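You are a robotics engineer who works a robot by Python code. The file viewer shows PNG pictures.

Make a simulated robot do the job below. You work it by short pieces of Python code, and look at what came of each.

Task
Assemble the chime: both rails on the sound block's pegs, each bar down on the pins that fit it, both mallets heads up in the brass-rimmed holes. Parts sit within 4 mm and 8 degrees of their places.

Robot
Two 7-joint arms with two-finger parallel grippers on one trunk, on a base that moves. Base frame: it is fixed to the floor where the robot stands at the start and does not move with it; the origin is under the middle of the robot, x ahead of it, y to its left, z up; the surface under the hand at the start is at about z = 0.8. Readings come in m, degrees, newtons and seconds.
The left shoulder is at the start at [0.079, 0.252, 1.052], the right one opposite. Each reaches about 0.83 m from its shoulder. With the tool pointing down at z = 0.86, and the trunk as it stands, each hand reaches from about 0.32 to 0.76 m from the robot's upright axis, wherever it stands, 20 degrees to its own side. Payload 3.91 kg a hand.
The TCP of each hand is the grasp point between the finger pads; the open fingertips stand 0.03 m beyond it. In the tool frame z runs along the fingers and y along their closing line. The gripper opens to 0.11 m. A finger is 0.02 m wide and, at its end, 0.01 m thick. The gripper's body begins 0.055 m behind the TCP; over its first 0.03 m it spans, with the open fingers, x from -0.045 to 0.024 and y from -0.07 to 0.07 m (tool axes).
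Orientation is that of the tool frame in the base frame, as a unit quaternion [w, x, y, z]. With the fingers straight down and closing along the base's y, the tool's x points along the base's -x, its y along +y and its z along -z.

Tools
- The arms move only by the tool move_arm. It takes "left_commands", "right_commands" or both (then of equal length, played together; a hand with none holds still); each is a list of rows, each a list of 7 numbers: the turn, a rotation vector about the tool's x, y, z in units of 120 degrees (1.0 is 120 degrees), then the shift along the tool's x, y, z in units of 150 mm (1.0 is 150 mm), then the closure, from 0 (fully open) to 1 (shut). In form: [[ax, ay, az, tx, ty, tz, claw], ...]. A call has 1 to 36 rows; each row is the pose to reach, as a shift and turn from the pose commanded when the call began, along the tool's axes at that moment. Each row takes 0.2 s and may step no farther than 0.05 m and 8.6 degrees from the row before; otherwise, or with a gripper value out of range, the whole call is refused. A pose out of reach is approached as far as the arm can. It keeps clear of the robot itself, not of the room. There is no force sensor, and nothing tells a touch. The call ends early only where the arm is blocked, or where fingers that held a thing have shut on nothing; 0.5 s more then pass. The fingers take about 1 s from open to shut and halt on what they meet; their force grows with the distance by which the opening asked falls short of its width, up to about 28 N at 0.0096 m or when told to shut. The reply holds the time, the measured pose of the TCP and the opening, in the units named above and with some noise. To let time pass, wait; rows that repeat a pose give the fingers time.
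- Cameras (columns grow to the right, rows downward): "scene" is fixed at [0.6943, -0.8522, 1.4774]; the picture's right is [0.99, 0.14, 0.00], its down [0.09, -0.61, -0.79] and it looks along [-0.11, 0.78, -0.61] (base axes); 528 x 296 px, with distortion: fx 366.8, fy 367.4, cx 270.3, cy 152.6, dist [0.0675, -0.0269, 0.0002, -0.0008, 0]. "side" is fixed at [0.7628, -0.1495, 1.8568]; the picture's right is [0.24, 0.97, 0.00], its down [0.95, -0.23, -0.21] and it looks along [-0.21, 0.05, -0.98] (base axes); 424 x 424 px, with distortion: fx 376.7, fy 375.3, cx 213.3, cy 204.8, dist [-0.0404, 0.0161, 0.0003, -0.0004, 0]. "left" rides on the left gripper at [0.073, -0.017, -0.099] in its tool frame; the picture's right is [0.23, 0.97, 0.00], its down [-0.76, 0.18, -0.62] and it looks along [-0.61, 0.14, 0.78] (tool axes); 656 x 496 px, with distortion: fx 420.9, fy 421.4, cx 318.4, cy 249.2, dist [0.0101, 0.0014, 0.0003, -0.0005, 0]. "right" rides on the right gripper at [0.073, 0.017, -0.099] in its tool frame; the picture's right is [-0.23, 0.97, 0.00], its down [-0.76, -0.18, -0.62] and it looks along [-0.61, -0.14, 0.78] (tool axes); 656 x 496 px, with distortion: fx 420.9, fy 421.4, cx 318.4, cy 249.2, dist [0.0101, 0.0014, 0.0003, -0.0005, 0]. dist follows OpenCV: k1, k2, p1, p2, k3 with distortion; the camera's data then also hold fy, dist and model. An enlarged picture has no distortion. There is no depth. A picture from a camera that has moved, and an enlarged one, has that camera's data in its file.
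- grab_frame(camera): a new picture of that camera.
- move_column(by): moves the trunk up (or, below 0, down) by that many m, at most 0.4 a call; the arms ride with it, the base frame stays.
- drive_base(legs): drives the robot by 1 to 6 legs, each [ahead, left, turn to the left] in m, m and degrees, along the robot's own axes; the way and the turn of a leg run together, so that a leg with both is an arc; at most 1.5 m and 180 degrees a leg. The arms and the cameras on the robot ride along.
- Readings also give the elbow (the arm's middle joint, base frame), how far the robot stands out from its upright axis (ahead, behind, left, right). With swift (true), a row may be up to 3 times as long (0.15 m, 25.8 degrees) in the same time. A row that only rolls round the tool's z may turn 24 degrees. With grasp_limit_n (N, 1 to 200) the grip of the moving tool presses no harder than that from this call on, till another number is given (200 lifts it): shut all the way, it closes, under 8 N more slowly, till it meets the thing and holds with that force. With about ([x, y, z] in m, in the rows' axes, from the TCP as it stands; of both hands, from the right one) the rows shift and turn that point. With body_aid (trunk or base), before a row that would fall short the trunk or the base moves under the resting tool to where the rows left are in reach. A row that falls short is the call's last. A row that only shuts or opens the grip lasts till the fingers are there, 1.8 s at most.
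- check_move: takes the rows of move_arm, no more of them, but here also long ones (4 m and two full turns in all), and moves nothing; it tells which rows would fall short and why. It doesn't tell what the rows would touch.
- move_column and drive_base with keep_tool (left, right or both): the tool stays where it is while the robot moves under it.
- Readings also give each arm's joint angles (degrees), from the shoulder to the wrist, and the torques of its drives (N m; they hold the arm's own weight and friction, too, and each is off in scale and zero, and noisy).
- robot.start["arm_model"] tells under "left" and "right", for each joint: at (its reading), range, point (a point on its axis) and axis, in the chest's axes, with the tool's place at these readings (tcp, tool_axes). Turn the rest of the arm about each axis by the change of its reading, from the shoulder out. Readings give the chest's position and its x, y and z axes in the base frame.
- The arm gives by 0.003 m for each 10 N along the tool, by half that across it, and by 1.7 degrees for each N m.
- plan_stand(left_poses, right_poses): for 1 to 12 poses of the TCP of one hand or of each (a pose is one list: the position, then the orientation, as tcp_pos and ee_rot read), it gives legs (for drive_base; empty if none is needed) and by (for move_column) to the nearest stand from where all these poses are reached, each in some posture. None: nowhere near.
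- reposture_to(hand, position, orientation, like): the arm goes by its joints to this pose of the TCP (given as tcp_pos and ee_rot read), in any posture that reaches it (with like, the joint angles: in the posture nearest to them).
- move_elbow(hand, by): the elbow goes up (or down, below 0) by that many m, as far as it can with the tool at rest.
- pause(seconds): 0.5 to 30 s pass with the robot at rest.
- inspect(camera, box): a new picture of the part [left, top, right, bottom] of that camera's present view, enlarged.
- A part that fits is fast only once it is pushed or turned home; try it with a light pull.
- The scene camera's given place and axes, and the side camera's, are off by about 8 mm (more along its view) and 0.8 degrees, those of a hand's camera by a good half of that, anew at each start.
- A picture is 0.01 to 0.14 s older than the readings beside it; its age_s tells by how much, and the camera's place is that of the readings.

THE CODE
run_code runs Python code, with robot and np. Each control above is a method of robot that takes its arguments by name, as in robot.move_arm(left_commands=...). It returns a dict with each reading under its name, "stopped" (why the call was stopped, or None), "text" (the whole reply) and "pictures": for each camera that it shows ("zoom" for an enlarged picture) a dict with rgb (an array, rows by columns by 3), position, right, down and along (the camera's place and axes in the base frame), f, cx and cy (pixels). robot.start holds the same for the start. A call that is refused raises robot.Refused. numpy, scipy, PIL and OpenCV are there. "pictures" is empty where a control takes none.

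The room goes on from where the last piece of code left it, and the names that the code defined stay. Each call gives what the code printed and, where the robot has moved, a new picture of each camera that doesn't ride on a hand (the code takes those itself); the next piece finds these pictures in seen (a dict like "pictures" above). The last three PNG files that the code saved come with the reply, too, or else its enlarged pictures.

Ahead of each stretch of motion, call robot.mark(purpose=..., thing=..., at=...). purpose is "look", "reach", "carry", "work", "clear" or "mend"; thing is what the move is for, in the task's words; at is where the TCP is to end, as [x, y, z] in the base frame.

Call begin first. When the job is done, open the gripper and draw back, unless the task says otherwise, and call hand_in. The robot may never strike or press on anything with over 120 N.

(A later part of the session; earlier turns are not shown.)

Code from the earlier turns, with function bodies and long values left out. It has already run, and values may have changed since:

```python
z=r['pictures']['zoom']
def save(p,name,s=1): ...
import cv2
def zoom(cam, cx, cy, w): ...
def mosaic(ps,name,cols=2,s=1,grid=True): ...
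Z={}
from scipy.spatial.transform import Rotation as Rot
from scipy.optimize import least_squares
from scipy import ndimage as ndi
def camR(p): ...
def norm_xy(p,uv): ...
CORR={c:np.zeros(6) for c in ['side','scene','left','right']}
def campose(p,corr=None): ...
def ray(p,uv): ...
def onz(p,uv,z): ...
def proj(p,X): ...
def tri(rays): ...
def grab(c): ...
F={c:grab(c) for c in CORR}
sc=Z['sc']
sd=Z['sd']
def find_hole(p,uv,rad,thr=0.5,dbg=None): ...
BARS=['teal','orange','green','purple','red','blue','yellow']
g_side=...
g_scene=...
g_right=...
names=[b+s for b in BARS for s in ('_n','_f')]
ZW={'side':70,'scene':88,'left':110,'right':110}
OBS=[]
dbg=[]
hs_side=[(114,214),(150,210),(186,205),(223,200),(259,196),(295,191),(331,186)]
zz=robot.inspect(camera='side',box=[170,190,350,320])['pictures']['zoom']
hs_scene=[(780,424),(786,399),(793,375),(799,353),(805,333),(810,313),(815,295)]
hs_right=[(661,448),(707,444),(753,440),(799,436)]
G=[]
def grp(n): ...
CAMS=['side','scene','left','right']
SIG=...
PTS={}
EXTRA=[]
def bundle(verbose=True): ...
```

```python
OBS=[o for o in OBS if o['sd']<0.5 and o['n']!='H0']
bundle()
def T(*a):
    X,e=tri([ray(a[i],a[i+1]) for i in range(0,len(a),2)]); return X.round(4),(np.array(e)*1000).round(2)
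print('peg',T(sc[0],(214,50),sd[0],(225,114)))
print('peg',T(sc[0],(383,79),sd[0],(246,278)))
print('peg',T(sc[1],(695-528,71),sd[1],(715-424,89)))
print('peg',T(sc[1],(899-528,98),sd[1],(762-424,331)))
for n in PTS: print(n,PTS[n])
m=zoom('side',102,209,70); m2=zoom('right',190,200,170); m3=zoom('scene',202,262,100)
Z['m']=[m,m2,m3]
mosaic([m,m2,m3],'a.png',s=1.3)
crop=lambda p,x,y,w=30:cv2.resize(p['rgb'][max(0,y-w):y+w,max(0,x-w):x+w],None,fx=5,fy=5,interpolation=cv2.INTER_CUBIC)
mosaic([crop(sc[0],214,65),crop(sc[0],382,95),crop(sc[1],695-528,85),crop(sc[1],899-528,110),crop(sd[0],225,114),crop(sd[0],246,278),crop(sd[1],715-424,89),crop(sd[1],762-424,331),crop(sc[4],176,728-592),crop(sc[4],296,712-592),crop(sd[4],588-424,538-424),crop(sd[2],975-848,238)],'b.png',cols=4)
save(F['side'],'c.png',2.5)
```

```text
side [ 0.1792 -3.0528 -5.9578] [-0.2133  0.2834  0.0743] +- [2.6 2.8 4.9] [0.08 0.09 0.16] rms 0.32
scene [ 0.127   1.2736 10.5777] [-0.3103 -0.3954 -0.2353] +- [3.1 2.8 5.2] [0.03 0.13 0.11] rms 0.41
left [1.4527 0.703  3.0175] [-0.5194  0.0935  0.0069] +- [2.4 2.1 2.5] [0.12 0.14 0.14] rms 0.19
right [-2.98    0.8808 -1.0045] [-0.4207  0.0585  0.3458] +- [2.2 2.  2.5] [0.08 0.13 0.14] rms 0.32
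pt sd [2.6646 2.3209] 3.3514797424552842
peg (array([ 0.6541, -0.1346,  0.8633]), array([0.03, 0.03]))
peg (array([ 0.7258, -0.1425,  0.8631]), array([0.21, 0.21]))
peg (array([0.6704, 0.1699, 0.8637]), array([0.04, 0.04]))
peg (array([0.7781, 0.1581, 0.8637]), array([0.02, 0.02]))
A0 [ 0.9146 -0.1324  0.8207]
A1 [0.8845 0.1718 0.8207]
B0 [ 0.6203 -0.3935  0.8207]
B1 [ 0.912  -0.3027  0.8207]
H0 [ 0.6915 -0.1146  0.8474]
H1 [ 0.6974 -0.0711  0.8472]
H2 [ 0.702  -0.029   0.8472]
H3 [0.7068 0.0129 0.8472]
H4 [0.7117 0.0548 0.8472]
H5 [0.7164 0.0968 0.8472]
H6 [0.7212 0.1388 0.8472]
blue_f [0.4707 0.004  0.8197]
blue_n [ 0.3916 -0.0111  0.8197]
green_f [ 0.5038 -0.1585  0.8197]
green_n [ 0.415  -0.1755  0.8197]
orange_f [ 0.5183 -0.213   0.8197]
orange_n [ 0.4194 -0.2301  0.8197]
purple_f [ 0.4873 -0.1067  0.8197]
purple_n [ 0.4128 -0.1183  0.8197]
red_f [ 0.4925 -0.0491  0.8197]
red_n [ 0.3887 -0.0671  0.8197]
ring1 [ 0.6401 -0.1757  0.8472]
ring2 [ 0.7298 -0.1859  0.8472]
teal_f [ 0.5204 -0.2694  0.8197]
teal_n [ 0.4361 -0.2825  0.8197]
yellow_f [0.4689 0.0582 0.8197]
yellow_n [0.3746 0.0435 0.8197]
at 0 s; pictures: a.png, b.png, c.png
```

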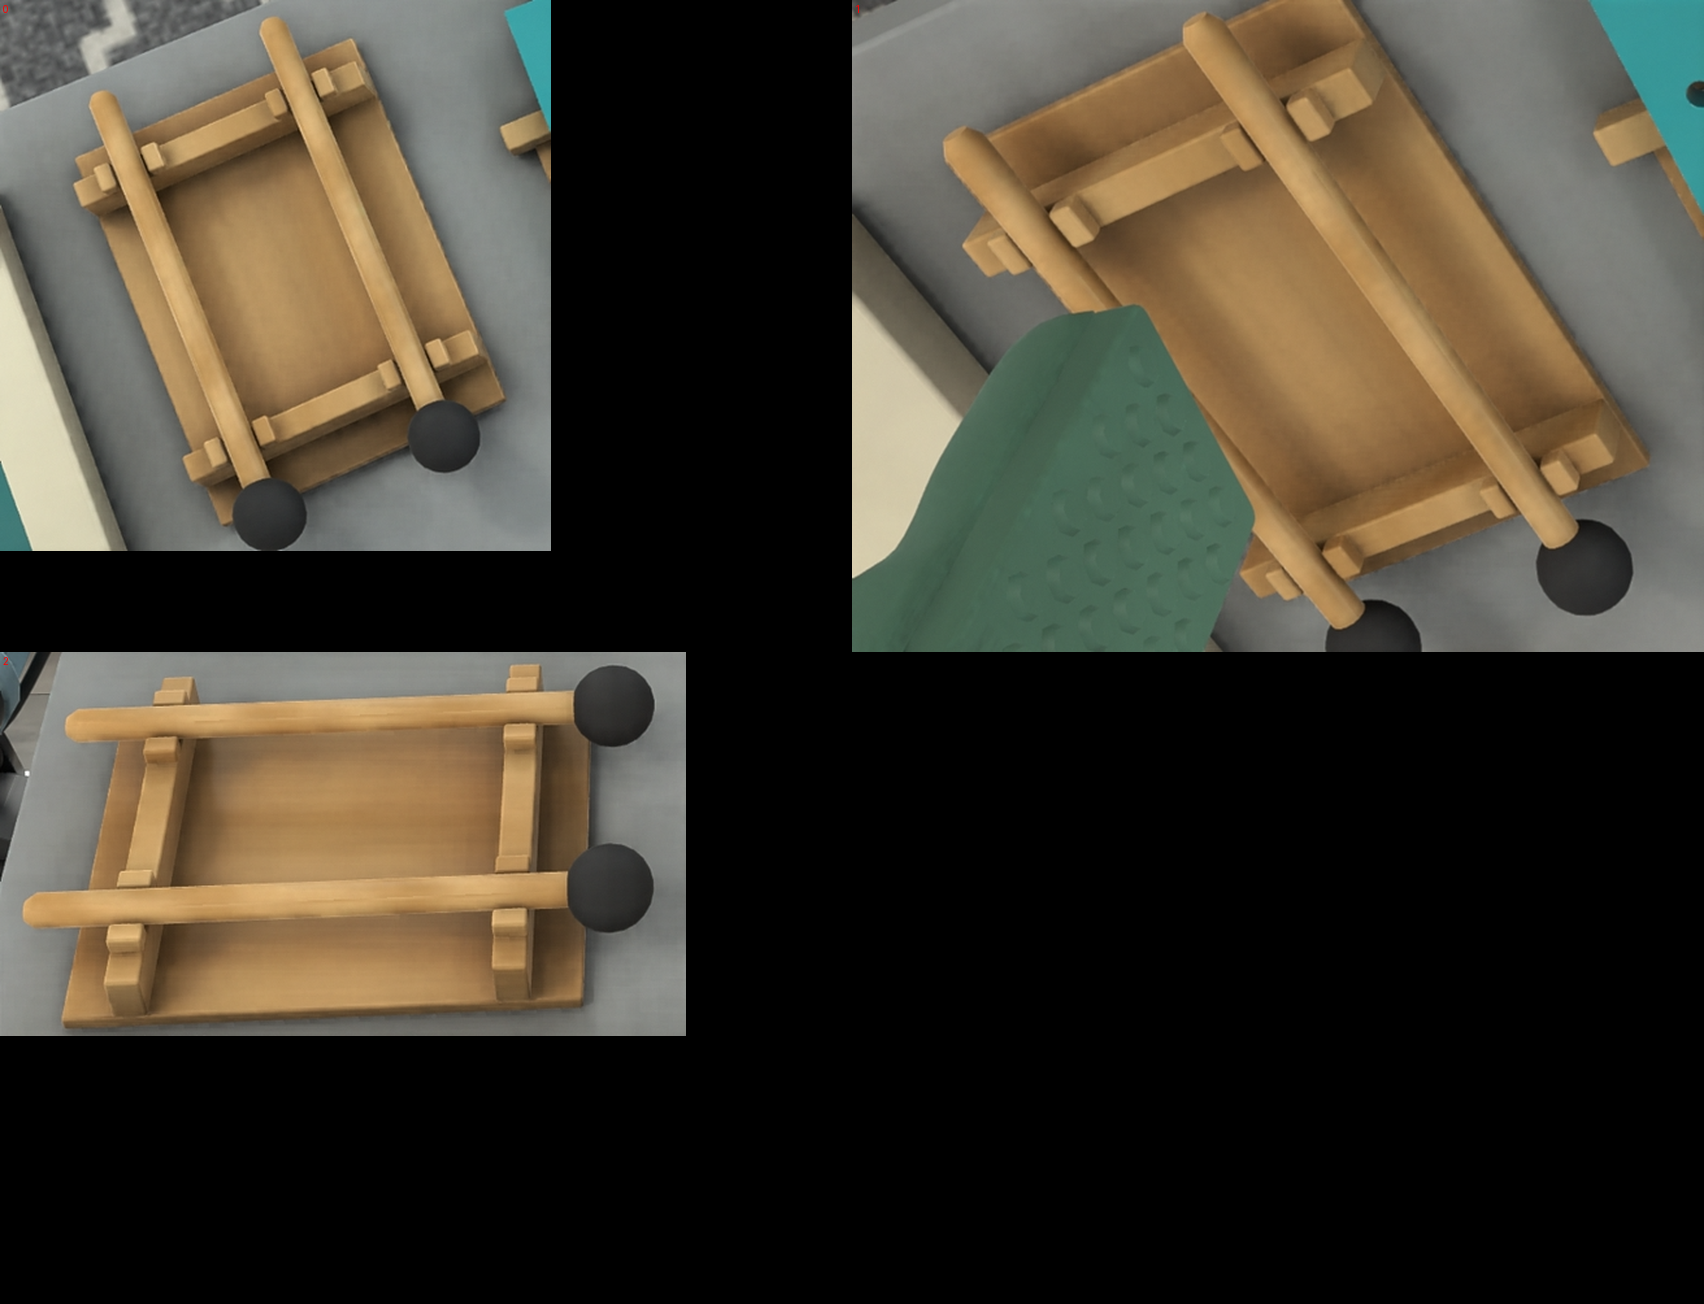

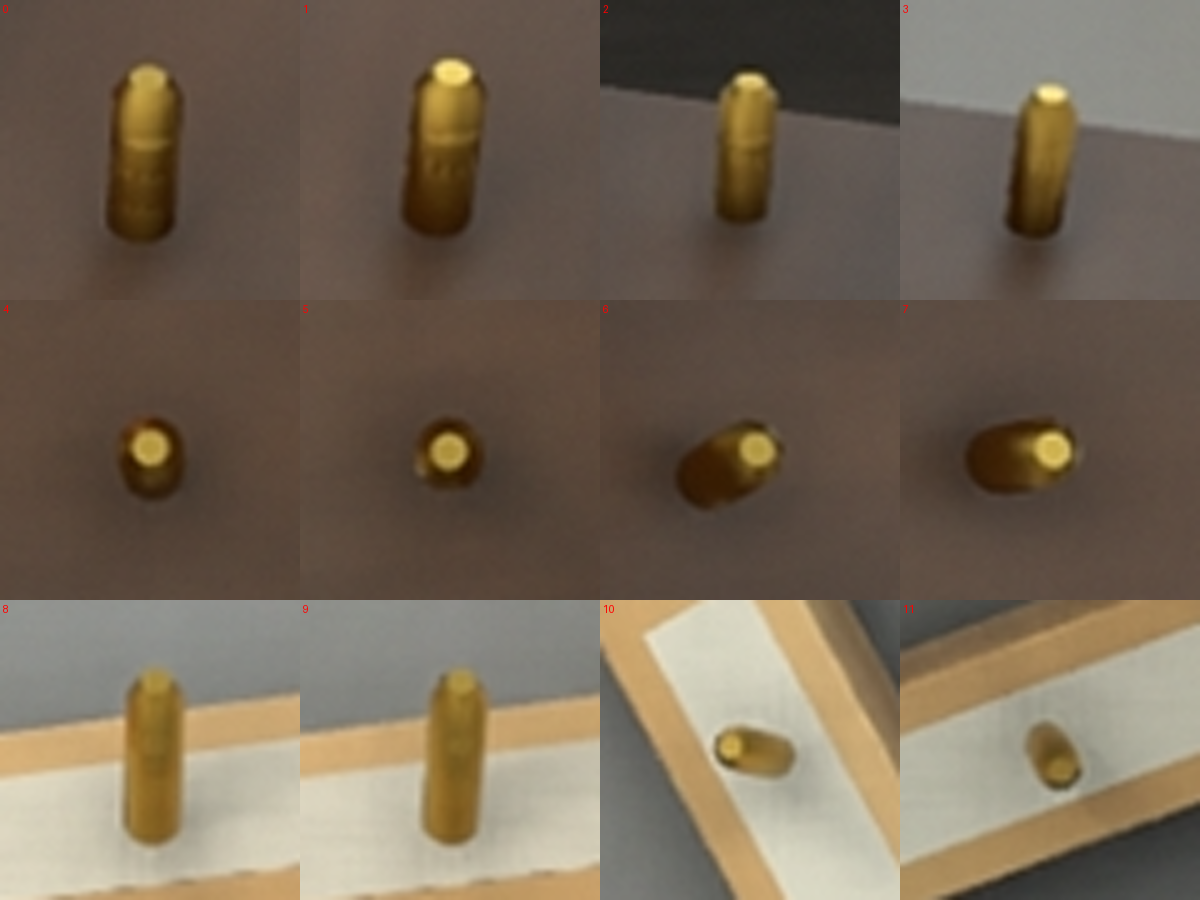

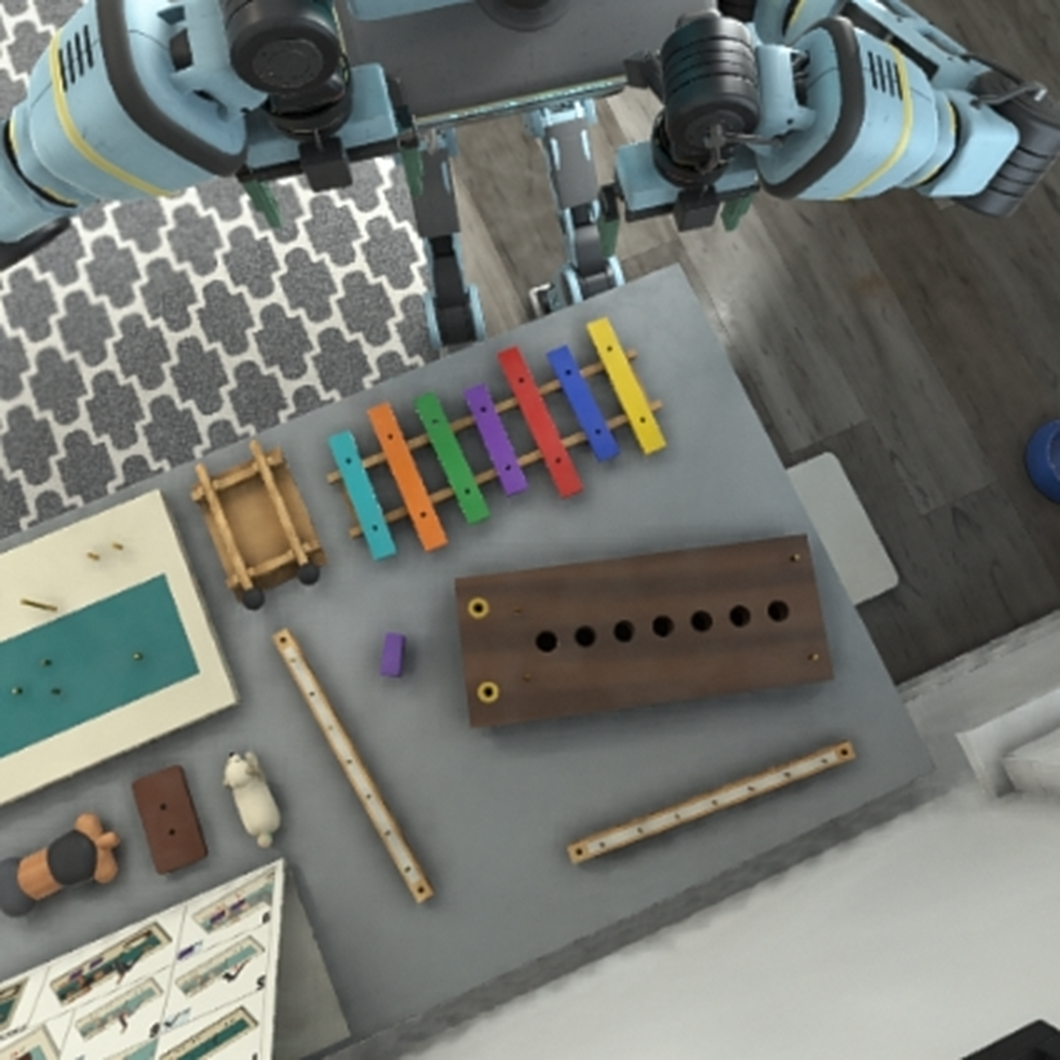

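```python
S_=F['scene'];D_=F['side']
k=lambda u,v,s=2.5:((u+.5)/s-.5,(v+.5)/s-.5)
print('table far corner',T(S_,k(968,285),D_,k(935,768)))
print('table near corner',T(S_,k(481,290),D_,k(680,263)))
print('far edge',onz(S_,k(1140,615),.8),'near edge',onz(D_,k(0,525),.8))
print('sill',T(S_,k(945,220),D_,k(958,738)))
print('wall floor',onz(D_,k(885,688),0),onz(D_,k(1060,622),0),onz(S_,k(787,222),0))
print('purple',T(S_,k(738,555),D_,k(393,654)))
print('knee R',T(S_,k(330,630),D_,k(432,300)),'knee L',T(S_,k(397,505),D_,k(565,270)))
print('head1',T(m,k(444,436,1.3),m2,k(1585-852,567,1.3),m3,k(613,706-652,1.3)))
print('head2',T(m,k(270,514,1.3),m3,k(610,888-652,1.3)))
print('tail1',T(m,k(271,18,1.3),m2,k(1197-852,18,1.3),m3,k(67,726-652,1.3)))
print('tail2',T(m,k(100,93,1.3),m2,k(955-852,134,1.3),m3,k(25,911-652,1.3)))
print('rack base',T(m,k(504,400,1.3),m2,k(1648-852,460,1.3)))
# bar corners (orange) in scene zoom
p=Z['sc2'][1]
for uv in [(567-528,86),(998-528,78),(1000-528,121),(558-528,130)]: print(onz(p,uv,.8197))
a=onz(p,(1000-528,121),.8197)
for dz in (.008,.01,.012): print(dz,proj(p,a-[0,0,dz])+[528,0])
p=sc[4]
a=onz(p,(77,778-592),.8207);b=onz(p,(71,735-592),.8207);print('rail w',np.linalg.norm(a-b))
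for dz in (.016,.018,.02,.022): print(dz,proj(p,a-[0,0,dz])+[0,592])
for uv in [(70,39),(110,400)]: print('blk',onz(sd[0],uv,.8472))
for uv in [(742-424,33),(809-424,385)]: print('blk',onz(sd[1],uv,.8472))
def Rdown(yaw,tilt=0):
    """fingers down; tool -x points along heading yaw (deg); tilt>0 swings the fingertips toward the heading"""
    return Rot.from_euler('z',yaw,degrees=True)*Rot.from_euler('y',-tilt,degrees=True)*Rot.from_euler('y',180,degrees=True)
def wxyz(R): q=R.as_quat(); return [float(q[3]),float(q[0]),float(q[1]),float(q[2])]
def fromw(q): return Rot.from_quat([q[1],q[2],q[3],q[0]])
def pose7(p,R): return [float(x) for x in p]+wxyz(R)
for yl in (-84.4,95.6):
    r=robot.plan_stand(left_poses=[pose7([.8995,.0197,.835],Rdown(yl)),pose7([.752,.008,.9],Rdown(yl-15))]);print(yl,r['text'])
r=robot.plan_stand(right_poses=[pose7([.766,-.348,.835],Rdown(17)),pose7([.662,.018,.9],Rdown(87))]);print(r['text'])
r=robot.plan_stand(left_poses=[pose7([.8995,.0197,.835],Rdown(-84.4)),pose7([.752,.008,.9],Rdown(-100)),pose7([.42,.05,.835],Rdown(9)),pose7([.72,.139,.9],Rdown(-6))],right_poses=[pose7([.766,-.348,.835],Rdown(17)),pose7([.662,.018,.9],Rdown(87)),pose7([.45,-.11,.835],Rdown(9)),pose7([.69,-.11,.9],Rdown(-6))]);print(r['text'])
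```

```text
table far corner (array([0.9273, 0.2714, 0.7987]), array([0.36, 0.36]))
table near corner (array([0.2768, 0.1601, 0.8001]), array([1.18, 1.18]))
far edge [ 1.0204 -0.2687  0.8   ] near edge [ 0.4078 -0.6954  0.8   ]
sill (array([0.8845, 0.2654, 0.8966]), array([5.66, 5.66]))
wall floor [0.8828 0.5391 0.    ] [0.8452 0.9244 0.    ] [0.6515 1.9157 0.    ]
purple (array([ 0.6645, -0.2786,  0.8271]), array([0.53, 0.53]))
knee R (array([ 0.1011, -0.1442,  0.4421]), array([16.13, 16.13])) knee L (array([0.1084, 0.0752, 0.458 ]), array([16.04, 16.04]))
head1 (array([ 0.5559, -0.3507,  0.8273]), array([0.04, 0.05, 0.08]))
head2 (array([ 0.5687, -0.4156,  0.8274]), array([0.18, 0.18]))
tail1 (array([ 0.3893, -0.3828,  0.8272]), array([0.34, 0.28, 0.23]))
tail2 (array([ 0.4024, -0.4482,  0.8275]), array([0.13, 0.13, 0.11]))
rack base (array([ 0.5431, -0.3318,  0.8023]), array([0.08, 0.08]))
[ 0.3772 -0.2249  0.8197]
[ 0.5563 -0.1935  0.8197]
[ 0.5617 -0.2183  0.8197]
[ 0.3821 -0.2502  0.8197]
0.008 [1000.5045  134.5623]
0.01 [1000.6297  137.9299]
0.012 [1000.7546  141.2884]
rail w 0.017446120103458692
0.016 [ 77.5562 805.5049]
0.018 [ 77.6247 808.8929]
0.02 [ 77.693  812.2701]
0.022 [ 77.7611 815.6363]
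blk [ 0.6027 -0.1943  0.8472]
blk [ 0.7619 -0.2126  0.8472]
blk [0.647  0.1949 0.8472]
blk [0.806  0.1763 0.8472]
-84.4 legs: [[0.225, -0.225, 0.0], [0.0, 0.0, -30.0]]
by: 0.1
95.6 legs: [[0.225, -0.225, 0.0], [0.0, 0.0, -30.0]]
by: 0.1
legs: [[0.15, -0.15, 0.0], [0.0, 0.0, 30.0]]
by: 0.1
legs: None
by: None
at 0 s; pictures: scene, side
```

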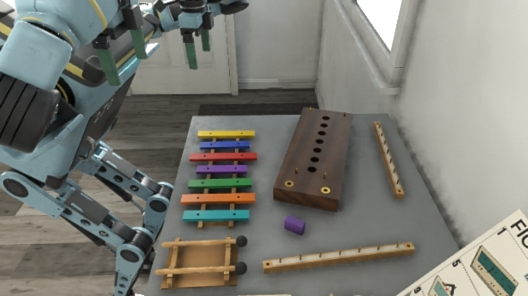

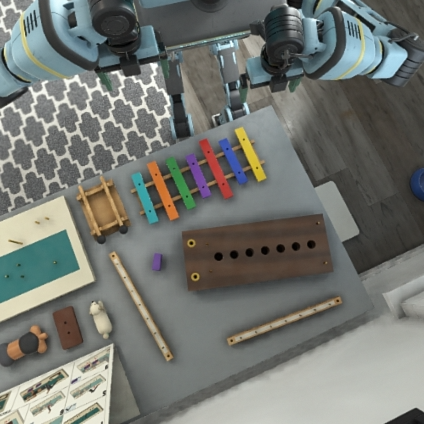

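```python
a=zoom('side',215,100,150);b=zoom('scene',130,230,240);c=zoom('side',360,310,130);d=zoom('scene',390,80,240)
Z['env']=[a,b,c,d]
mosaic([a,b,c,d],'a.png',s=1.5)
e=zoom('side',275,55,110);f=zoom('scene',185,40,150);g=zoom('side',120,50,130);h=zoom('scene',100,60,200)
Z['grip']=[e,f,g,h]
mosaic([e,f,g,h],'b.png',s=1.5)
save(F['right'],'c.png')
```

```text
at 0 s; pictures: a.png, b.png, c.png
```

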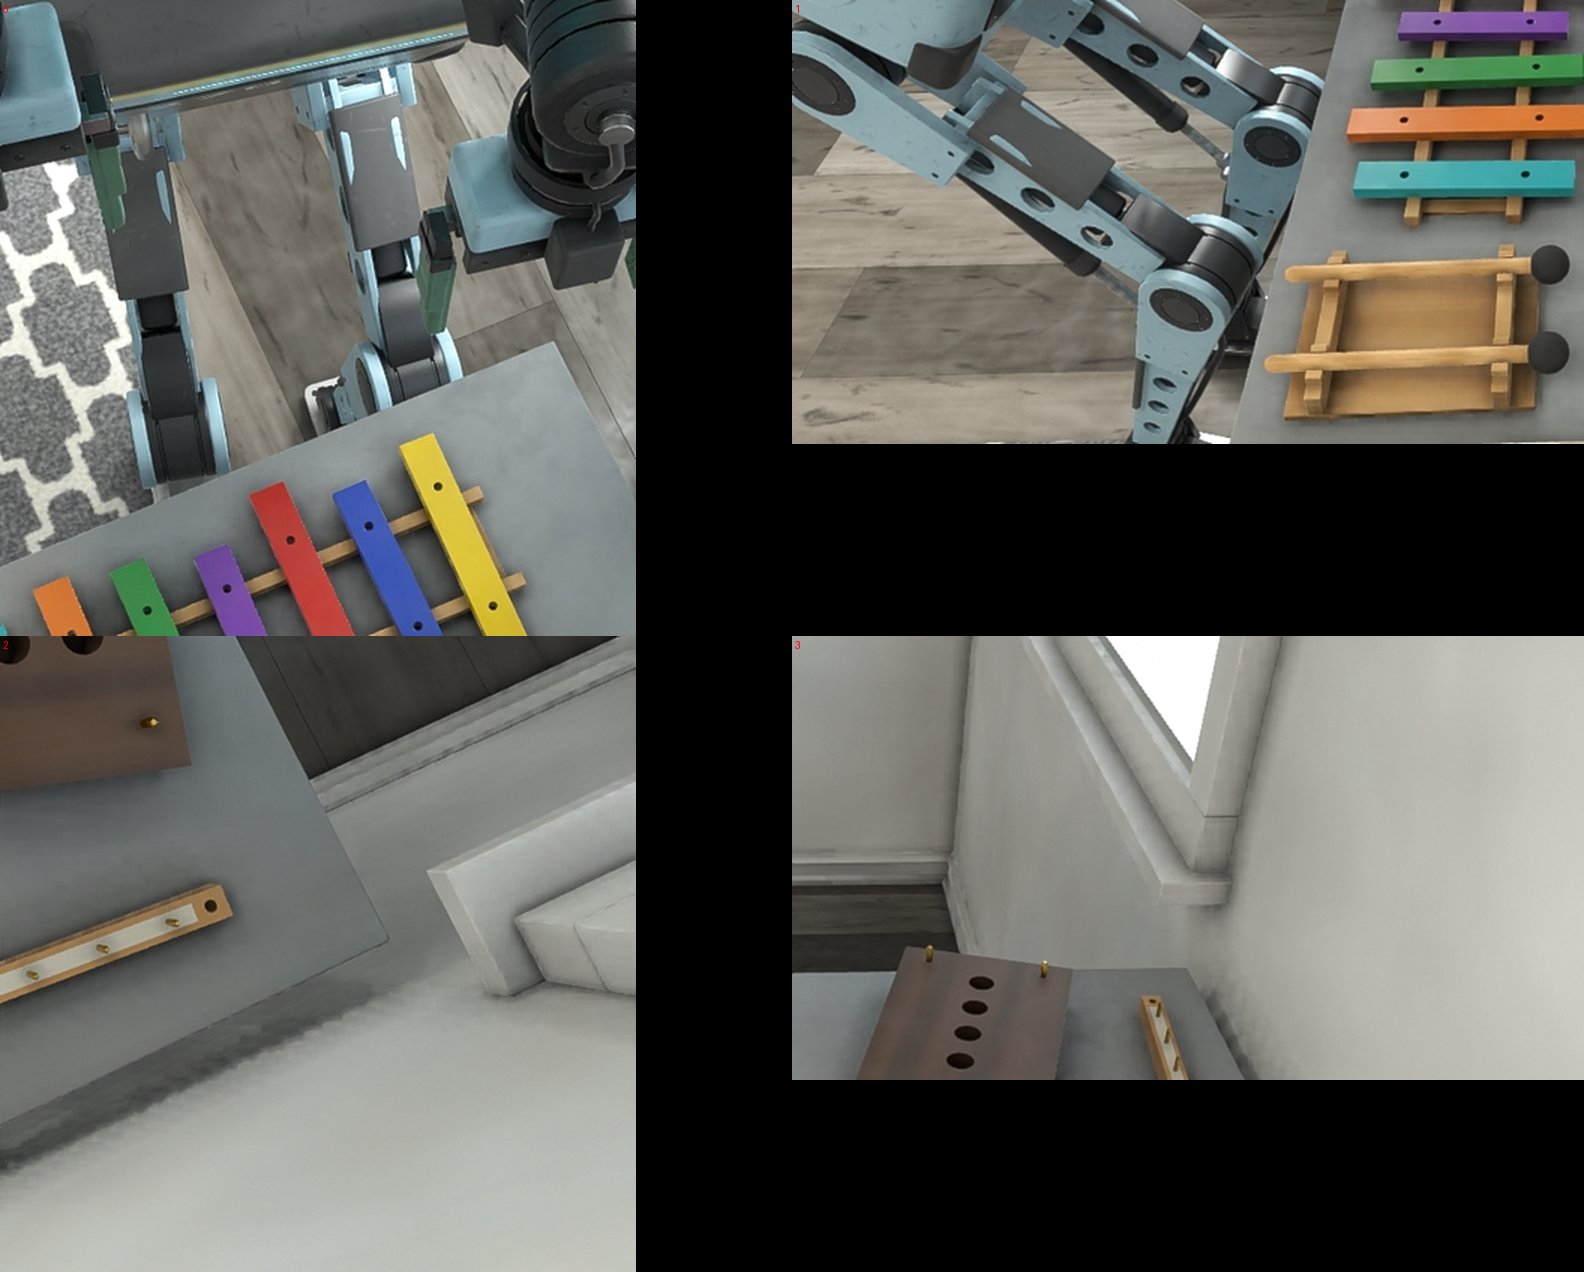

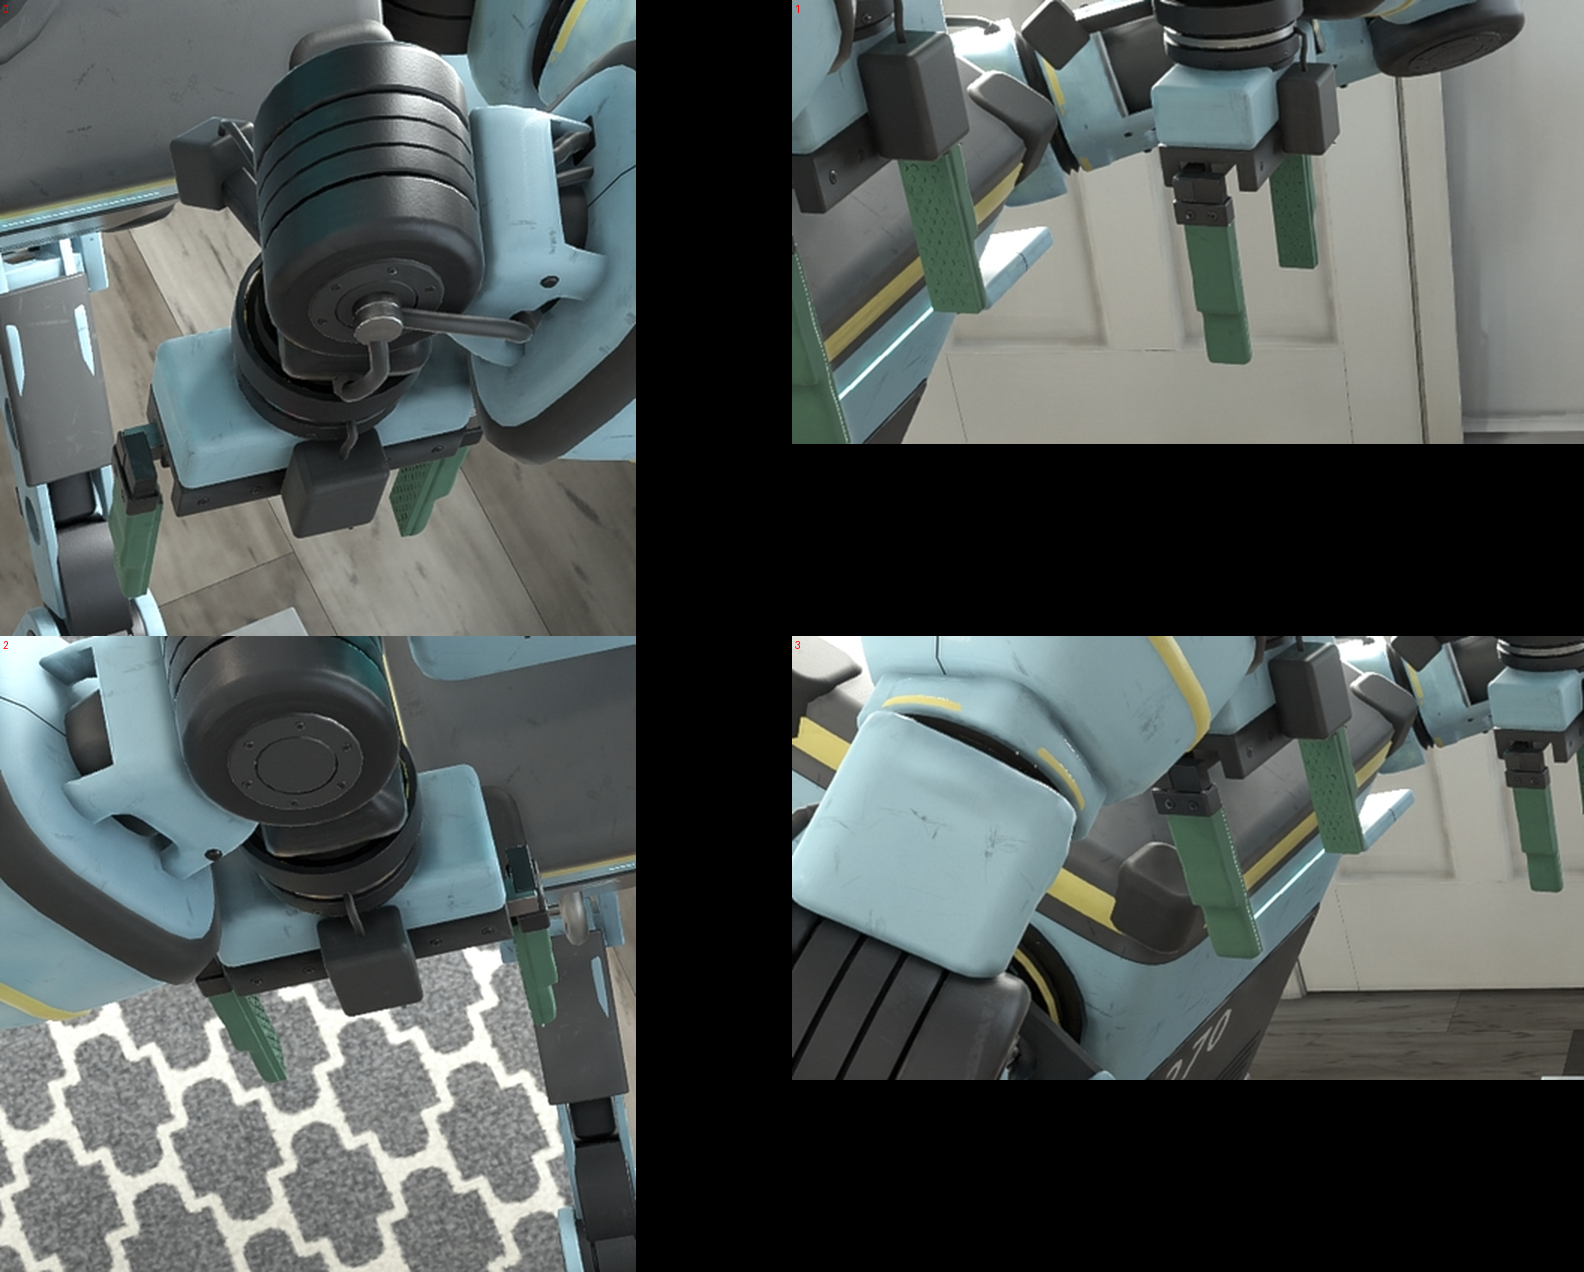

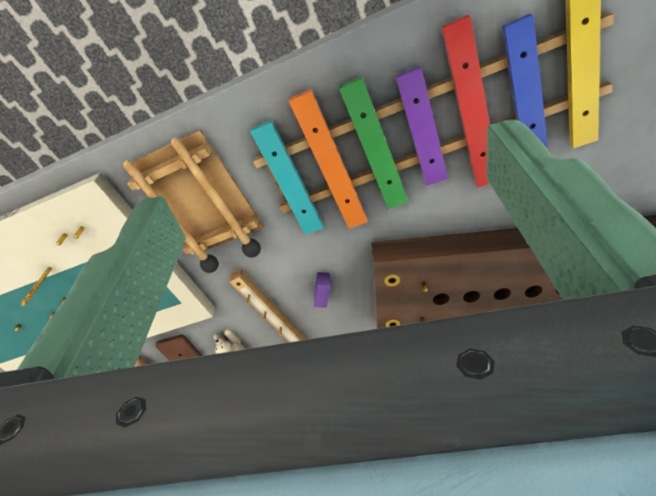

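```python
a,b,c,d=Z['env']
print('sill front',T(c,k(428,871-636,1.5),d,k(1163-792,881-636,1.5)))
print('sill wall',T(c,k(492,995-636,1.5),d,k(1230-792,880-636,1.5)))
print('frame',T(c,k(577,931-636,1.5),d,k(1205-792,817-636,1.5)))
print('table corner',T(c,k(389,939-636,1.5),d,k(1187-792,968-636,1.5)))
print('knee R hub',T(a,k(131,440,1.5),b,k(1175-792,310,1.5)),'knee L hub',T(a,k(364,378,1.5),b,k(1272-792,147,1.5)))
e,f,g,h=Z['grip']
print('L finger -y tip',T(e,k(131,596,1.5),f,k(1230-792,362,1.5)),'L finger +y tip',T(e,k(408,527,1.5),f,k(1297-792,267,1.5)))
AM=robot.start['arm_model']
def fk(hand,q):
    m=AM[hand];R=np.eye(3);t=np.zeros(3);pts=[];axs=[]
    for i in range(7):
        p=R@np.array(m['point'][i])+t; ax=R@np.array(m['axis'][i]); ax/=np.linalg.norm(ax)
        pts.append(p);axs.append(ax)
        Ri=cv2.Rodrigues(ax*np.radians(q[i]-m['at'][i]))[0]
        R=Ri@R; t=Ri@(t-p)+p
    return R@np.array(m['tcp'])+t, R@np.array(m['tool_axes']).T, np.array(pts), np.array(axs)
st=robot.start
CP0=np.array(st['chest position']);CR0=np.array(st['chest axes']).T
for hnd in('left','right'):
    p,R,pts,axs=fk(hnd,st[hnd+'_joint angles']);print(CR0@p+CP0,(CR0@R).round(2).tolist());print(pts@CR0.T+CP0)
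def chest(x,y,h,dz=0):
    Rz=Rot.from_euler('z',h,degrees=True).as_matrix()
    return Rz@(CP0-[-.0036,-.0004,0])+[x,y,dz],Rz@CR0
def ik(hand,p,R,q0,ch,it=60):
    cp,cr=ch; pt=cr.T@(np.array(p)-cp); Rt=cr.T@R.as_matrix()
    rng=np.array(AM[hand]['range']);q=np.array(q0,float);mid=rng.mean(1);half=(rng[:,1]-rng[:,0])/2
    for i in range(it):
        pp,RR,pts,axs=fk(hand,q)
        e=np.r_[pt-pp,0.3*cv2.Rodrigues(Rt@RR.T)[0].ravel()]
        if np.linalg.norm(e)<1e-4 and i>3:break
        J=np.r_[np.cross(axs,pp-pts).T,0.3*axs.T]
        Ji=J.T@np.linalg.inv(J@J.T+1e-4*np.eye(6))
        u=(q-mid)/half
        dq=Ji@e+(np.eye(7)-Ji@J)@(-0.1*u**5)*(i<it-10)
        dq*=min(1,0.2/np.abs(dq).max())
        q=np.clip(q+np.degrees(dq),rng[:,0],rng[:,1])
    return q,np.linalg.norm(e),cr@pts[3]+cp
from scipy.spatial.transform import Slerp
def simpath(hand,wps,ch,q0=None,verbose=True):
    q=np.array(st[hand+'_joint angles'] if q0 is None else q0,float)
    p,R,_,_=fk(hand,q);p=ch[1]@p+ch[0];R=Rot.from_matrix(ch[1]@R);worst=0
    for p1,R1 in wps:
        sl=Slerp([0,1],Rot.concatenate([R,R1]));mx=0
        for s in np.linspace(0,1,9)[1:]:
            q,err,el=ik(hand,p+(np.array(p1)-p)*s,sl(s),q,ch);mx=max(mx,err)
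        p,R=np.array(p1),R1;worst=max(worst,mx)
        if verbose:print('  ',hand,p.round(3),q.round(0),'err %.1f/%.1f'%(err*1000,mx*1000),'elbow',el.round(2))
    return q,worst
for s in [(0.22,-0.2,0),(0.2,-0.15,-10)]:
  ch=chest(*s);print(s)
  for yl in(-84.4,95.6):
    simpath('left',[([.8995,.0197,.9],Rdown(yl)),([.8995,.0197,.835],Rdown(yl)),([.752,.008,.92],Rdown(yl-15.5))],ch)
  simpath('right',[([.766,-.348,.835],Rdown(17.3)),([.662,.018,.92],Rdown(87))],ch)
  simpath('right',[([.766,-.348,.835],Rdown(17.3)),([.662,.018,.92],Rdown(-93))],ch)
```

```text
sill front (array([0.8864, 0.263 , 0.901 ]), array([0.9, 0.9]))
sill wall (array([0.9521, 0.2746, 0.9009]), array([0.34, 0.34]))
frame (array([0.9226, 0.3035, 0.9512]), array([1.28, 1.28]))
table corner (array([0.9295, 0.2717, 0.8006]), array([0.44, 0.44]))
knee R hub (array([ 0.1147, -0.1632,  0.4395]), array([2.16, 2.16])) knee L hub (array([0.1107, 0.074 , 0.431 ]), array([6.26, 6.26]))
L finger -y tip (array([0.3607, 0.0242, 1.0381]), array([3.82, 3.82])) L finger +y tip (array([0.3581, 0.148 , 1.0367]), array([2.9, 2.9]))
[0.3558 0.0866 1.0669] [[-1.0, 0.0, -0.0], [0.0, 1.0, 0.0], [0.0, 0.0, -1.0]]
[[0.0795 0.1815 1.0521]
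 [0.0795 0.2515 1.0521]
 [0.1682 0.2933 1.0708]
 [0.3836 0.3663 1.1299]
 [0.3933 0.2765 1.1788]
 [0.356  0.0863 1.2569]
 [0.356  0.0864 1.2019]]
[ 0.308  -0.1986  1.1641] [[-1.0, -0.0, -0.0], [-0.0, 1.0, -0.0], [0.0, -0.0, -1.0]]
[[ 0.0795 -0.1825  1.0521]
 [ 0.0795 -0.2525  1.0521]
 [ 0.1387 -0.3227  1.0913]
 [ 0.2862 -0.467   1.2034]
 [ 0.307  -0.3876  1.2653]
 [ 0.3082 -0.1985  1.3541]
 [ 0.3081 -0.1985  1.2992]]
(0.22, -0.2, 0)
   left [0.9  0.02 0.9 ] [125.  23. -87.  54.  90. -94. -53.] err 0.0/0.1 elbow [0.62 0.15 1.07]
   left [0.9   0.02  0.835] [119.  23. -88.  54.  87. -89. -53.] err 0.0/0.0 elbow [0.62 0.15 1.03]
   left [0.752 0.008 0.92 ] [128.  42. -87. 101.  95. -96. -41.] err 0.0/0.0 elbow [0.57 0.25 1.08]
   left [0.9  0.02 0.9 ] [127.  23. -92.  54.  94. -92. 127.] err 0.0/0.1 elbow [0.62 0.15 1.08]
   left [0.9   0.02  0.835] [120.  23. -90.  54.  89. -88. 127.] err 0.0/0.0 elbow [0.62 0.15 1.04]
   left [0.752 0.008 0.92 ] [129.  42. -88. 101.  95. -95. 139.] err 0.0/0.0 elbow [0.57 0.25 1.08]
   right [ 0.766 -0.348  0.835] [ 122.   33.  -94.   95.  -91.   86. -135.] err 0.0/0.0 elbow [ 0.6  -0.61  1.05]
   right [0.662 0.018 0.92 ] [ 129.  -23.  -85.   56.  -87.   95. -172.] err 86.6/86.6 elbow [ 0.6  -0.29  1.08]
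   right [ 0.766 -0.348  0.835] [ 122.   33.  -94.   95.  -91.   86. -135.] err 0.0/0.0 elbow [ 0.6  -0.61  1.05]
   right [0.662 0.018 0.92 ] [133. -23. -92.  56. -79.  90.  -6.] err 28.6/28.6 elbow [ 0.59 -0.29  1.1 ]
(0.2, -0.15, -10)
   left [0.9  0.02 0.9 ] [125.  33. -87.  62.  89. -95. -45.] err 0.0/0.1 elbow [0.64 0.19 1.06]
   left [0.9   0.02  0.835] [119.  34. -88.  63.  87. -89. -45.] err 0.0/0.0 elbow [0.64 0.19 1.03]
   left [0.752 0.008 0.92 ] [128.  50. -86. 105.  95. -96. -34.] err 0.0/0.0 elbow [0.6  0.27 1.07]
   left [0.9  0.02 0.9 ] [128.  34. -92.  62.  93. -92. 134.] err 0.0/0.1 elbow [0.64 0.19 1.08]
   left [0.9   0.02  0.835] [120.  34. -90.  63.  89. -88. 135.] err 0.0/0.0 elbow [0.64 0.19 1.04]
   left [0.752 0.008 0.92 ] [129.  50. -88. 105.  95. -96. 146.] err 0.0/0.0 elbow [0.6  0.27 1.08]
   right [ 0.766 -0.348  0.835] [ 122.   21.  -94.   79.  -90.   86. -149.] err 0.0/0.0 elbow [ 0.54 -0.56  1.05]
   right [0.662 0.018 0.92 ] [ 129.  -23.  -85.   52.  -87.   95. -172.] err 174.2/174.2 elbow [ 0.55 -0.31  1.09]
   right [ 0.766 -0.348  0.835] [ 122.   21.  -94.   79.  -90.   86. -149.] err 0.0/0.0 elbow [ 0.54 -0.56  1.05]
   right [0.662 0.018 0.92 ] [133. -23. -91.  52. -79.  91. -15.] err 83.9/83.9 elbow [ 0.55 -0.31  1.1 ]
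at 0 s; pictures: none, as the robot has not moved
```

```python
ORDER=['purple','blue','teal','green','yellow','orange','red']
PTS['H0']=2*PTS['H1']-PTS['H2']
def barpose(b):
    n,f=PTS[b+'_n'],PTS[b+'_f'];return (n+f)/2,np.degrees(np.arctan2(*(f-n)[1::-1]))
for s in [(0.19,-0.2,-15),(0.22,-0.22,-8)]:
    ch=chest(*s);print(s)
    q,_=simpath('left',[([.8995,.0197,.93],Rdown(-84.4)),([.8995,.0197,.835],Rdown(-84.4)),([.752,.008,.9],Rdown(-100)),([.766,-.348,.93],Rdown(-162.7)),([.766,-.348,.835],Rdown(-162.7)),([.662,.018,.9],Rdown(-93))],ch)
    h=np.radians(s[2]);s2=(s[0]-.17*np.cos(h),s[1]-.17*np.sin(h),s[2]);ch=chest(*s2);print(s2)
    w=[]
    for i,b in enumerate(ORDER):
        c,y=barpose(b); w+=[([c[0],c[1],.836],Rdown(y)),([*PTS[f'H{i}'][:2],.91],Rdown(-6.4))]
    simpath('left',w,ch,q)
```

```text
(0.19, -0.2, -15)
   left [0.9  0.02 0.93] [127.  46. -85.  67.  89. -99. -49.] err 0.0/0.1 elbow [0.63 0.17 1.07]
   left [0.9   0.02  0.835] [118.  47. -87.  68.  87. -89. -49.] err 0.0/0.0 elbow [0.63 0.17 1.03]
   left [0.752 0.008 0.9  ] [124.  65. -84. 110.  92. -96. -40.] err 0.0/0.0 elbow [0.57 0.26 1.06]
   left [ 0.766 -0.348  0.93 ] [129.   6. -88.  65.  95. -95. -88.] err 0.0/0.0 elbow [ 0.66 -0.06  1.09]
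   left [ 0.766 -0.348  0.835] [121.   6. -92.  67.  89. -87. -87.] err 0.0/0.0 elbow [ 0.66 -0.06  1.04]
   left [0.662 0.018 0.9  ] [127.  75. -87. 129.  95. -95. -23.] err 0.0/0.0 elbow [0.53 0.29 1.06]
(np.float64(0.02579260953085838), np.float64(-0.15600076233257149), -15)
   left [ 0.45  -0.113  0.836] [119.  43. -91. 129.  86. -89. 110.] err 0.0/0.0 elbow [0.48 0.19 1.04]
   left [ 0.693 -0.113  0.91 ] [127.  31. -89.  72.  93. -94.  50.] err 0.0/0.0 elbow [0.5  0.13 1.08]
   left [ 0.431 -0.004  0.836] [119.  66. -92. 141.  85. -88. 102.] err 0.0/0.0 elbow [0.41 0.3  1.04]
   left [ 0.697 -0.071  0.91 ] [127.  36. -88.  75.  92. -95.  47.] err 0.0/0.0 elbow [0.49 0.16 1.07]
   left [ 0.478 -0.276  0.836] [122.  14. -93.  99.  88. -87. 109.] err 0.0/0.0 elbow [0.5  0.03 1.04]
   left [ 0.702 -0.029  0.91 ] [128.  41. -90.  76.  93. -94.  44.] err 0.0/0.0 elbow [0.48 0.19 1.08]
   left [ 0.459 -0.167  0.836] [122.  33. -94. 120.  87. -87. 113.] err 0.0/0.0 elbow [0.5  0.14 1.04]
   left [0.707 0.013 0.91 ] [128.  46. -90.  76.  92. -95.  39.] err 0.0/0.0 elbow [0.47 0.21 1.07]
   left [0.422 0.051 0.836] [110.  78. -83. 144.  84. -89.  90.] err 5.4/5.4 elbow [0.35 0.35 1.03]
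   left [0.712 0.055 0.91 ] [124.  50. -82.  76.  88. -98.  34.] err 0.0/0.0 elbow [0.46 0.23 1.06]
   left [ 0.469 -0.222  0.836] [120.  23. -91. 111.  87. -89. 112.] err 0.0/0.0 elbow [0.5  0.09 1.04]
   left [0.716 0.097 0.91 ] [127.  53. -88.  74.  91. -96.  29.] err 0.0/0.0 elbow [0.45 0.25 1.07]
   left [ 0.441 -0.058  0.836] [118.  54. -91. 136.  85. -89. 107.] err 0.0/0.0 elbow [0.45 0.25 1.03]
   left [0.721 0.139 0.91 ] [126.  56. -86.  71.  89. -97.  23.] err 0.0/0.0 elbow [0.44 0.26 1.06]
(0.22, -0.22, -8)
   left [0.9  0.02 0.93] [127.  40. -86.  67.  90. -98. -49.] err 0.0/0.1 elbow [0.63 0.17 1.08]
   left [0.9   0.02  0.835] [119.  41. -88.  69.  88. -88. -49.] err 0.0/0.0 elbow [0.63 0.17 1.04]
   left [0.752 0.008 0.9  ] [125.  59. -86. 110.  93. -95. -40.] err 0.0/0.0 elbow [0.57 0.26 1.06]
   left [ 0.766 -0.348  0.93 ] [130.  -0. -88.  67.  96. -94. -87.] err 0.0/0.0 elbow [ 0.66 -0.06  1.09]
   left [ 0.766 -0.348  0.835] [121.   0. -93.  68.  90. -87. -87.] err 0.0/0.0 elbow [ 0.66 -0.06  1.04]
   left [0.662 0.018 0.9  ] [128.  69. -89. 130.  96. -94. -24.] err 0.0/0.0 elbow [0.53 0.29 1.07]
(np.float64(0.05165442831393302), np.float64(-0.19634057283678888), -8)
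   left [ 0.45  -0.113  0.836] [120.  41. -93. 131.  86. -88. 107.] err 0.0/0.0 elbow [0.47 0.2  1.04]
   left [ 0.693 -0.113  0.91 ] [128.  27. -90.  74.  94. -94.  49.] err 0.0/0.0 elbow [0.49 0.12 1.08]
   left [ 0.431 -0.004  0.836] [120.  64. -93. 142.  85. -88.  97.] err 0.0/0.0 elbow [0.38 0.3  1.04]
   left [ 0.697 -0.071  0.91 ] [127.  32. -89.  76.  93. -94.  45.] err 0.0/0.0 elbow [0.48 0.15 1.08]
   left [ 0.478 -0.276  0.836] [122.  11. -94. 103.  89. -86. 109.] err 0.0/0.0 elbow [0.5  0.03 1.05]
   left [ 0.702 -0.029  0.91 ] [128.  37. -91.  77.  94. -94.  41.] err 0.0/0.0 elbow [0.47 0.18 1.08]
   left [ 0.459 -0.167  0.836] [122.  30. -94. 123.  87. -86. 112.] err 0.0/0.0 elbow [0.49 0.14 1.05]
   left [0.707 0.013 0.91 ] [128.  41. -90.  76.  93. -94.  37.] err 0.0/0.0 elbow [0.46 0.2  1.08]
   left [0.422 0.051 0.836] [111.  77. -84. 144.  84. -89.  84.] err 2.5/2.5 elbow [0.32 0.34 1.03]
   left [0.712 0.055 0.91 ] [124.  45. -84.  75.  89. -97.  31.] err 0.0/0.0 elbow [0.45 0.22 1.06]
   left [ 0.469 -0.222  0.836] [121.  21. -92. 114.  87. -88. 111.] err 0.0/0.0 elbow [0.5  0.09 1.04]
   left [0.716 0.097 0.91 ] [128.  48. -89.  72.  92. -95.  26.] err 0.0/0.0 elbow [0.44 0.23 1.07]
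   left [ 0.441 -0.058  0.836] [119.  52. -92. 137.  85. -89. 103.] err 0.0/0.0 elbow [0.43 0.25 1.04]
   left [0.721 0.139 0.91 ] [126.  51. -87.  69.  90. -96.  20.] err 0.0/0.0 elbow [0.43 0.25 1.07]
at 0 s; pictures: none, as the robot has not moved
```

```python
last=robot.start
def show(r):
    global last; last=r
    print('t',r['time'],'stopped',r['stopped'],'base',r['robot x, y, heading'],'chest',r['chest position'])
    for h in('left','right'):
        R=fromw(r[h+'_ee_rot']);M=R.as_matrix()
        print(' ',h,r[h+'_tcp_pos'],'yaw %.2f'%np.degrees(np.arctan2(-M[0,1],M[1,1])),'z',M[:,2].round(4),'gap',r[h+'_finger_gap'],'q',r[h+'_joint angles'],'tau',r[h+'_joint torques'],'elb',r[h+'_elbow'])
def cur(h): return np.array(last[h+'_tcp_pos']),fromw(last[h+'_ee_rot'])
robot.mark(purpose='reach',thing='far rail',at=[0.8995,0.0197,0.835])
r=robot.drive_base(legs=[[0.2,-0.176,-15]]);show(r);print(r['text'])
L1=grab('left');R1=grab('right');save(L1,'L.png');save(R1,'R.png')
```

```text
t 2.5 stopped None base [0.1716, -0.2013, -15.0] chest [0.2348, -0.215, 1.0631]
  left [0.5397, -0.2081, 1.0667] yaw -15.06 z [ 0.  0. -1.] gap 0.1102 q [134.7, 24.7, -62.8, 118.0, 116.3, -112.0, 101.1] tau [10.74, -0.37, 7.32, -1.26, 0.0, 0.02, 0.0] elb [0.6391, 0.0557, 1.1299]
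  right [0.4204, -0.4707, 1.1642] yaw -15.06 z [ 0.  0. -1.] gap 0.11 q [156.4, 44.7, -66.6, 117.8, -42.4, 115.2, -90.4] tau [10.94, -2.33, 5.14, -3.78, -0.03, 0.0, -0.06] elb [0.3305, -0.7238, 1.2028]
time: 2.5
left_tcp_pos: [0.5397, -0.2081, 1.0667]
left_ee_rot: [0.0, 0.131, 0.991, 0.0]
left_finger_gap: 0.1102
left_joint angles: [134.7, 24.7, -62.8, 118.0, 116.3, -112.0, 101.1]
left_joint torques: [10.74, -0.37, 7.32, -1.26, 0.0, 0.02, 0.0]
left_elbow: [0.6391, 0.0557, 1.1299]
right_tcp_pos: [0.4204, -0.4707, 1.1642]
right_ee_rot: [0.0, 0.131, 0.991, 0.0]
right_finger_gap: 0.11
right_joint angles: [156.4, 44.7, -66.6, 117.8, -42.4, 115.2, -90.4]
right_joint torques: [10.94, -2.33, 5.14, -3.78, -0.03, 0.0, -0.06]
right_elbow: [0.3305, -0.7238, 1.2028]
trunk travel left (down, up): [-0.314, 0.2]
robot x, y, heading: [0.1716, -0.2013, -15.0]
stands out: [0.452, 0.313, 0.438, 0.54]
chest position: [0.2348, -0.215, 1.0631]
chest axes: [[0.8113, -0.2171, -0.5428], [0.2587, 0.966, 0.0004], [0.5242, -0.1407, 0.8399]]
at 3 s; pictures: scene, side, L.png, R.png
```

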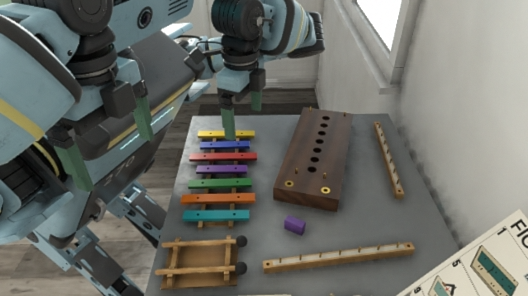

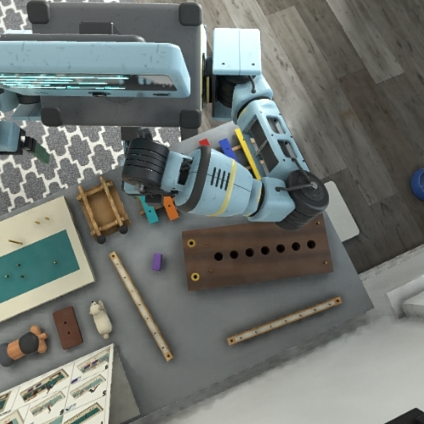

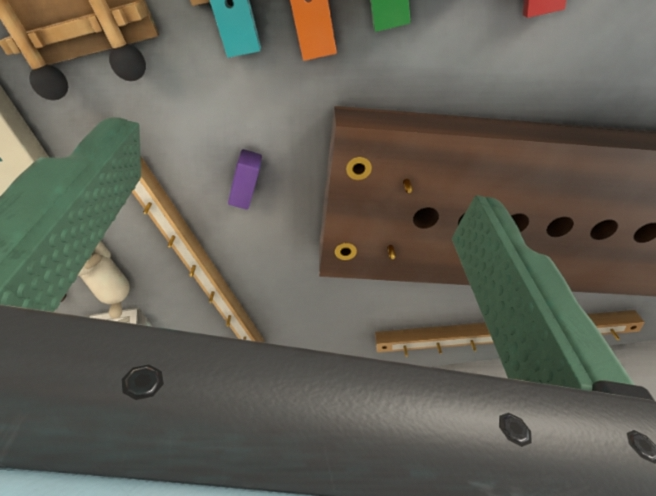

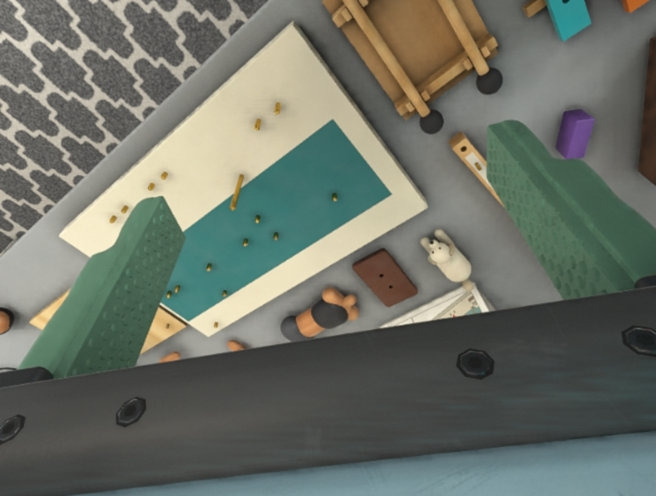

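```python
print(L1['position'],L1['right'],L1['along'],R1['position'],R1['right'],R1['along'])
def RAD(n):
    g=grp(n)
    return .00315 if g=='bar' else .0036 if g=='rail' else .0055 if n.startswith('ring') else .012
SZ={'side':(424,424),'scene':(528,296),'left':(656,496),'right':(656,496)}
def zoomat(full,X,w=None):
    uv=proj(full,X); return zoom(full['cam'],uv[0],uv[1],w or ZW[full['cam']])
def inview(full,X,m=4):
    o,R=campose(full)
    if (np.array(X)-o)@R[:,2]<0.03: return False
    uv=proj(full,X);W,H=SZ[full['cam']]; return m<uv[0]<W-m and m<uv[1]<(H-m if full['cam'] in('side','scene') else 390)
def observe(full,ns,name='o.png'):
    out=[];dbg=[]
    for n in ns:
        X=PTS[n]
        if not inview(full,X): continue
        dist=(X-full['position'])@full['along']
        w=max(ZW[full['cam']],RAD(n)*full['f']/dist*SZ[full['cam']][0]/30)
        p=zoomat(full,X,min(w,SZ[full['cam']][0]*0.6))
        try: cc,el,s=find_hole(p,proj(p,X),RAD(n)*p['f']/dist*1.15,dbg=dbg)
        except Exception as e: continue
        d=onz(p,cc,X[2])-X
        print(len(out),n,np.round(np.array(el[1])*dist/p['f']*1000,1),'sd %.2f'%s,'off',(d[:2]*1000).round(2))
        out.append(dict(n=n,p=p,uv=cc,sd=s,sig=0.5))
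    if dbg: mosaic(dbg,name,cols=10)
    return out
o1=observe(L1,['ring1','ring2','H0','H3','H4','A0','A1'])
o2=observe(R1,['B0','teal_f'],'o2.png')
```

```text
[ 0.4651 -0.2038  1.1654] [0.0332 0.9995 0.0007] [ 0.6225 -0.0201 -0.7823] [ 0.354  -0.4363  1.2625] [0.4695 0.883  0.0009] [ 0.5501 -0.2917 -0.7824]
0 ring1 [ 9.8 11.2] sd 0.09 off [-1.69  2.27]
1 ring2 [ 8.3 10.9] sd 0.11 off [-1.87  2.13]
2 H0 [19.7 40.5] sd 3.28 off [-3.73 -1.93]
3 H3 [17.1 26.9] sd 0.10 off [-2.08  1.41]
4 H4 [16.4 27.8] sd 0.10 off [-2.15  1.27]
5 A0 [4.4 7.2] sd 0.12 off [-3.11  1.78]
6 A1 [4.  8.2] sd 0.16 off [-2.62  0.43]
0 B0 [6.  7.7] sd 0.16 off [-1.33  1.54]
at 3 s; pictures: o.png, o2.png
```

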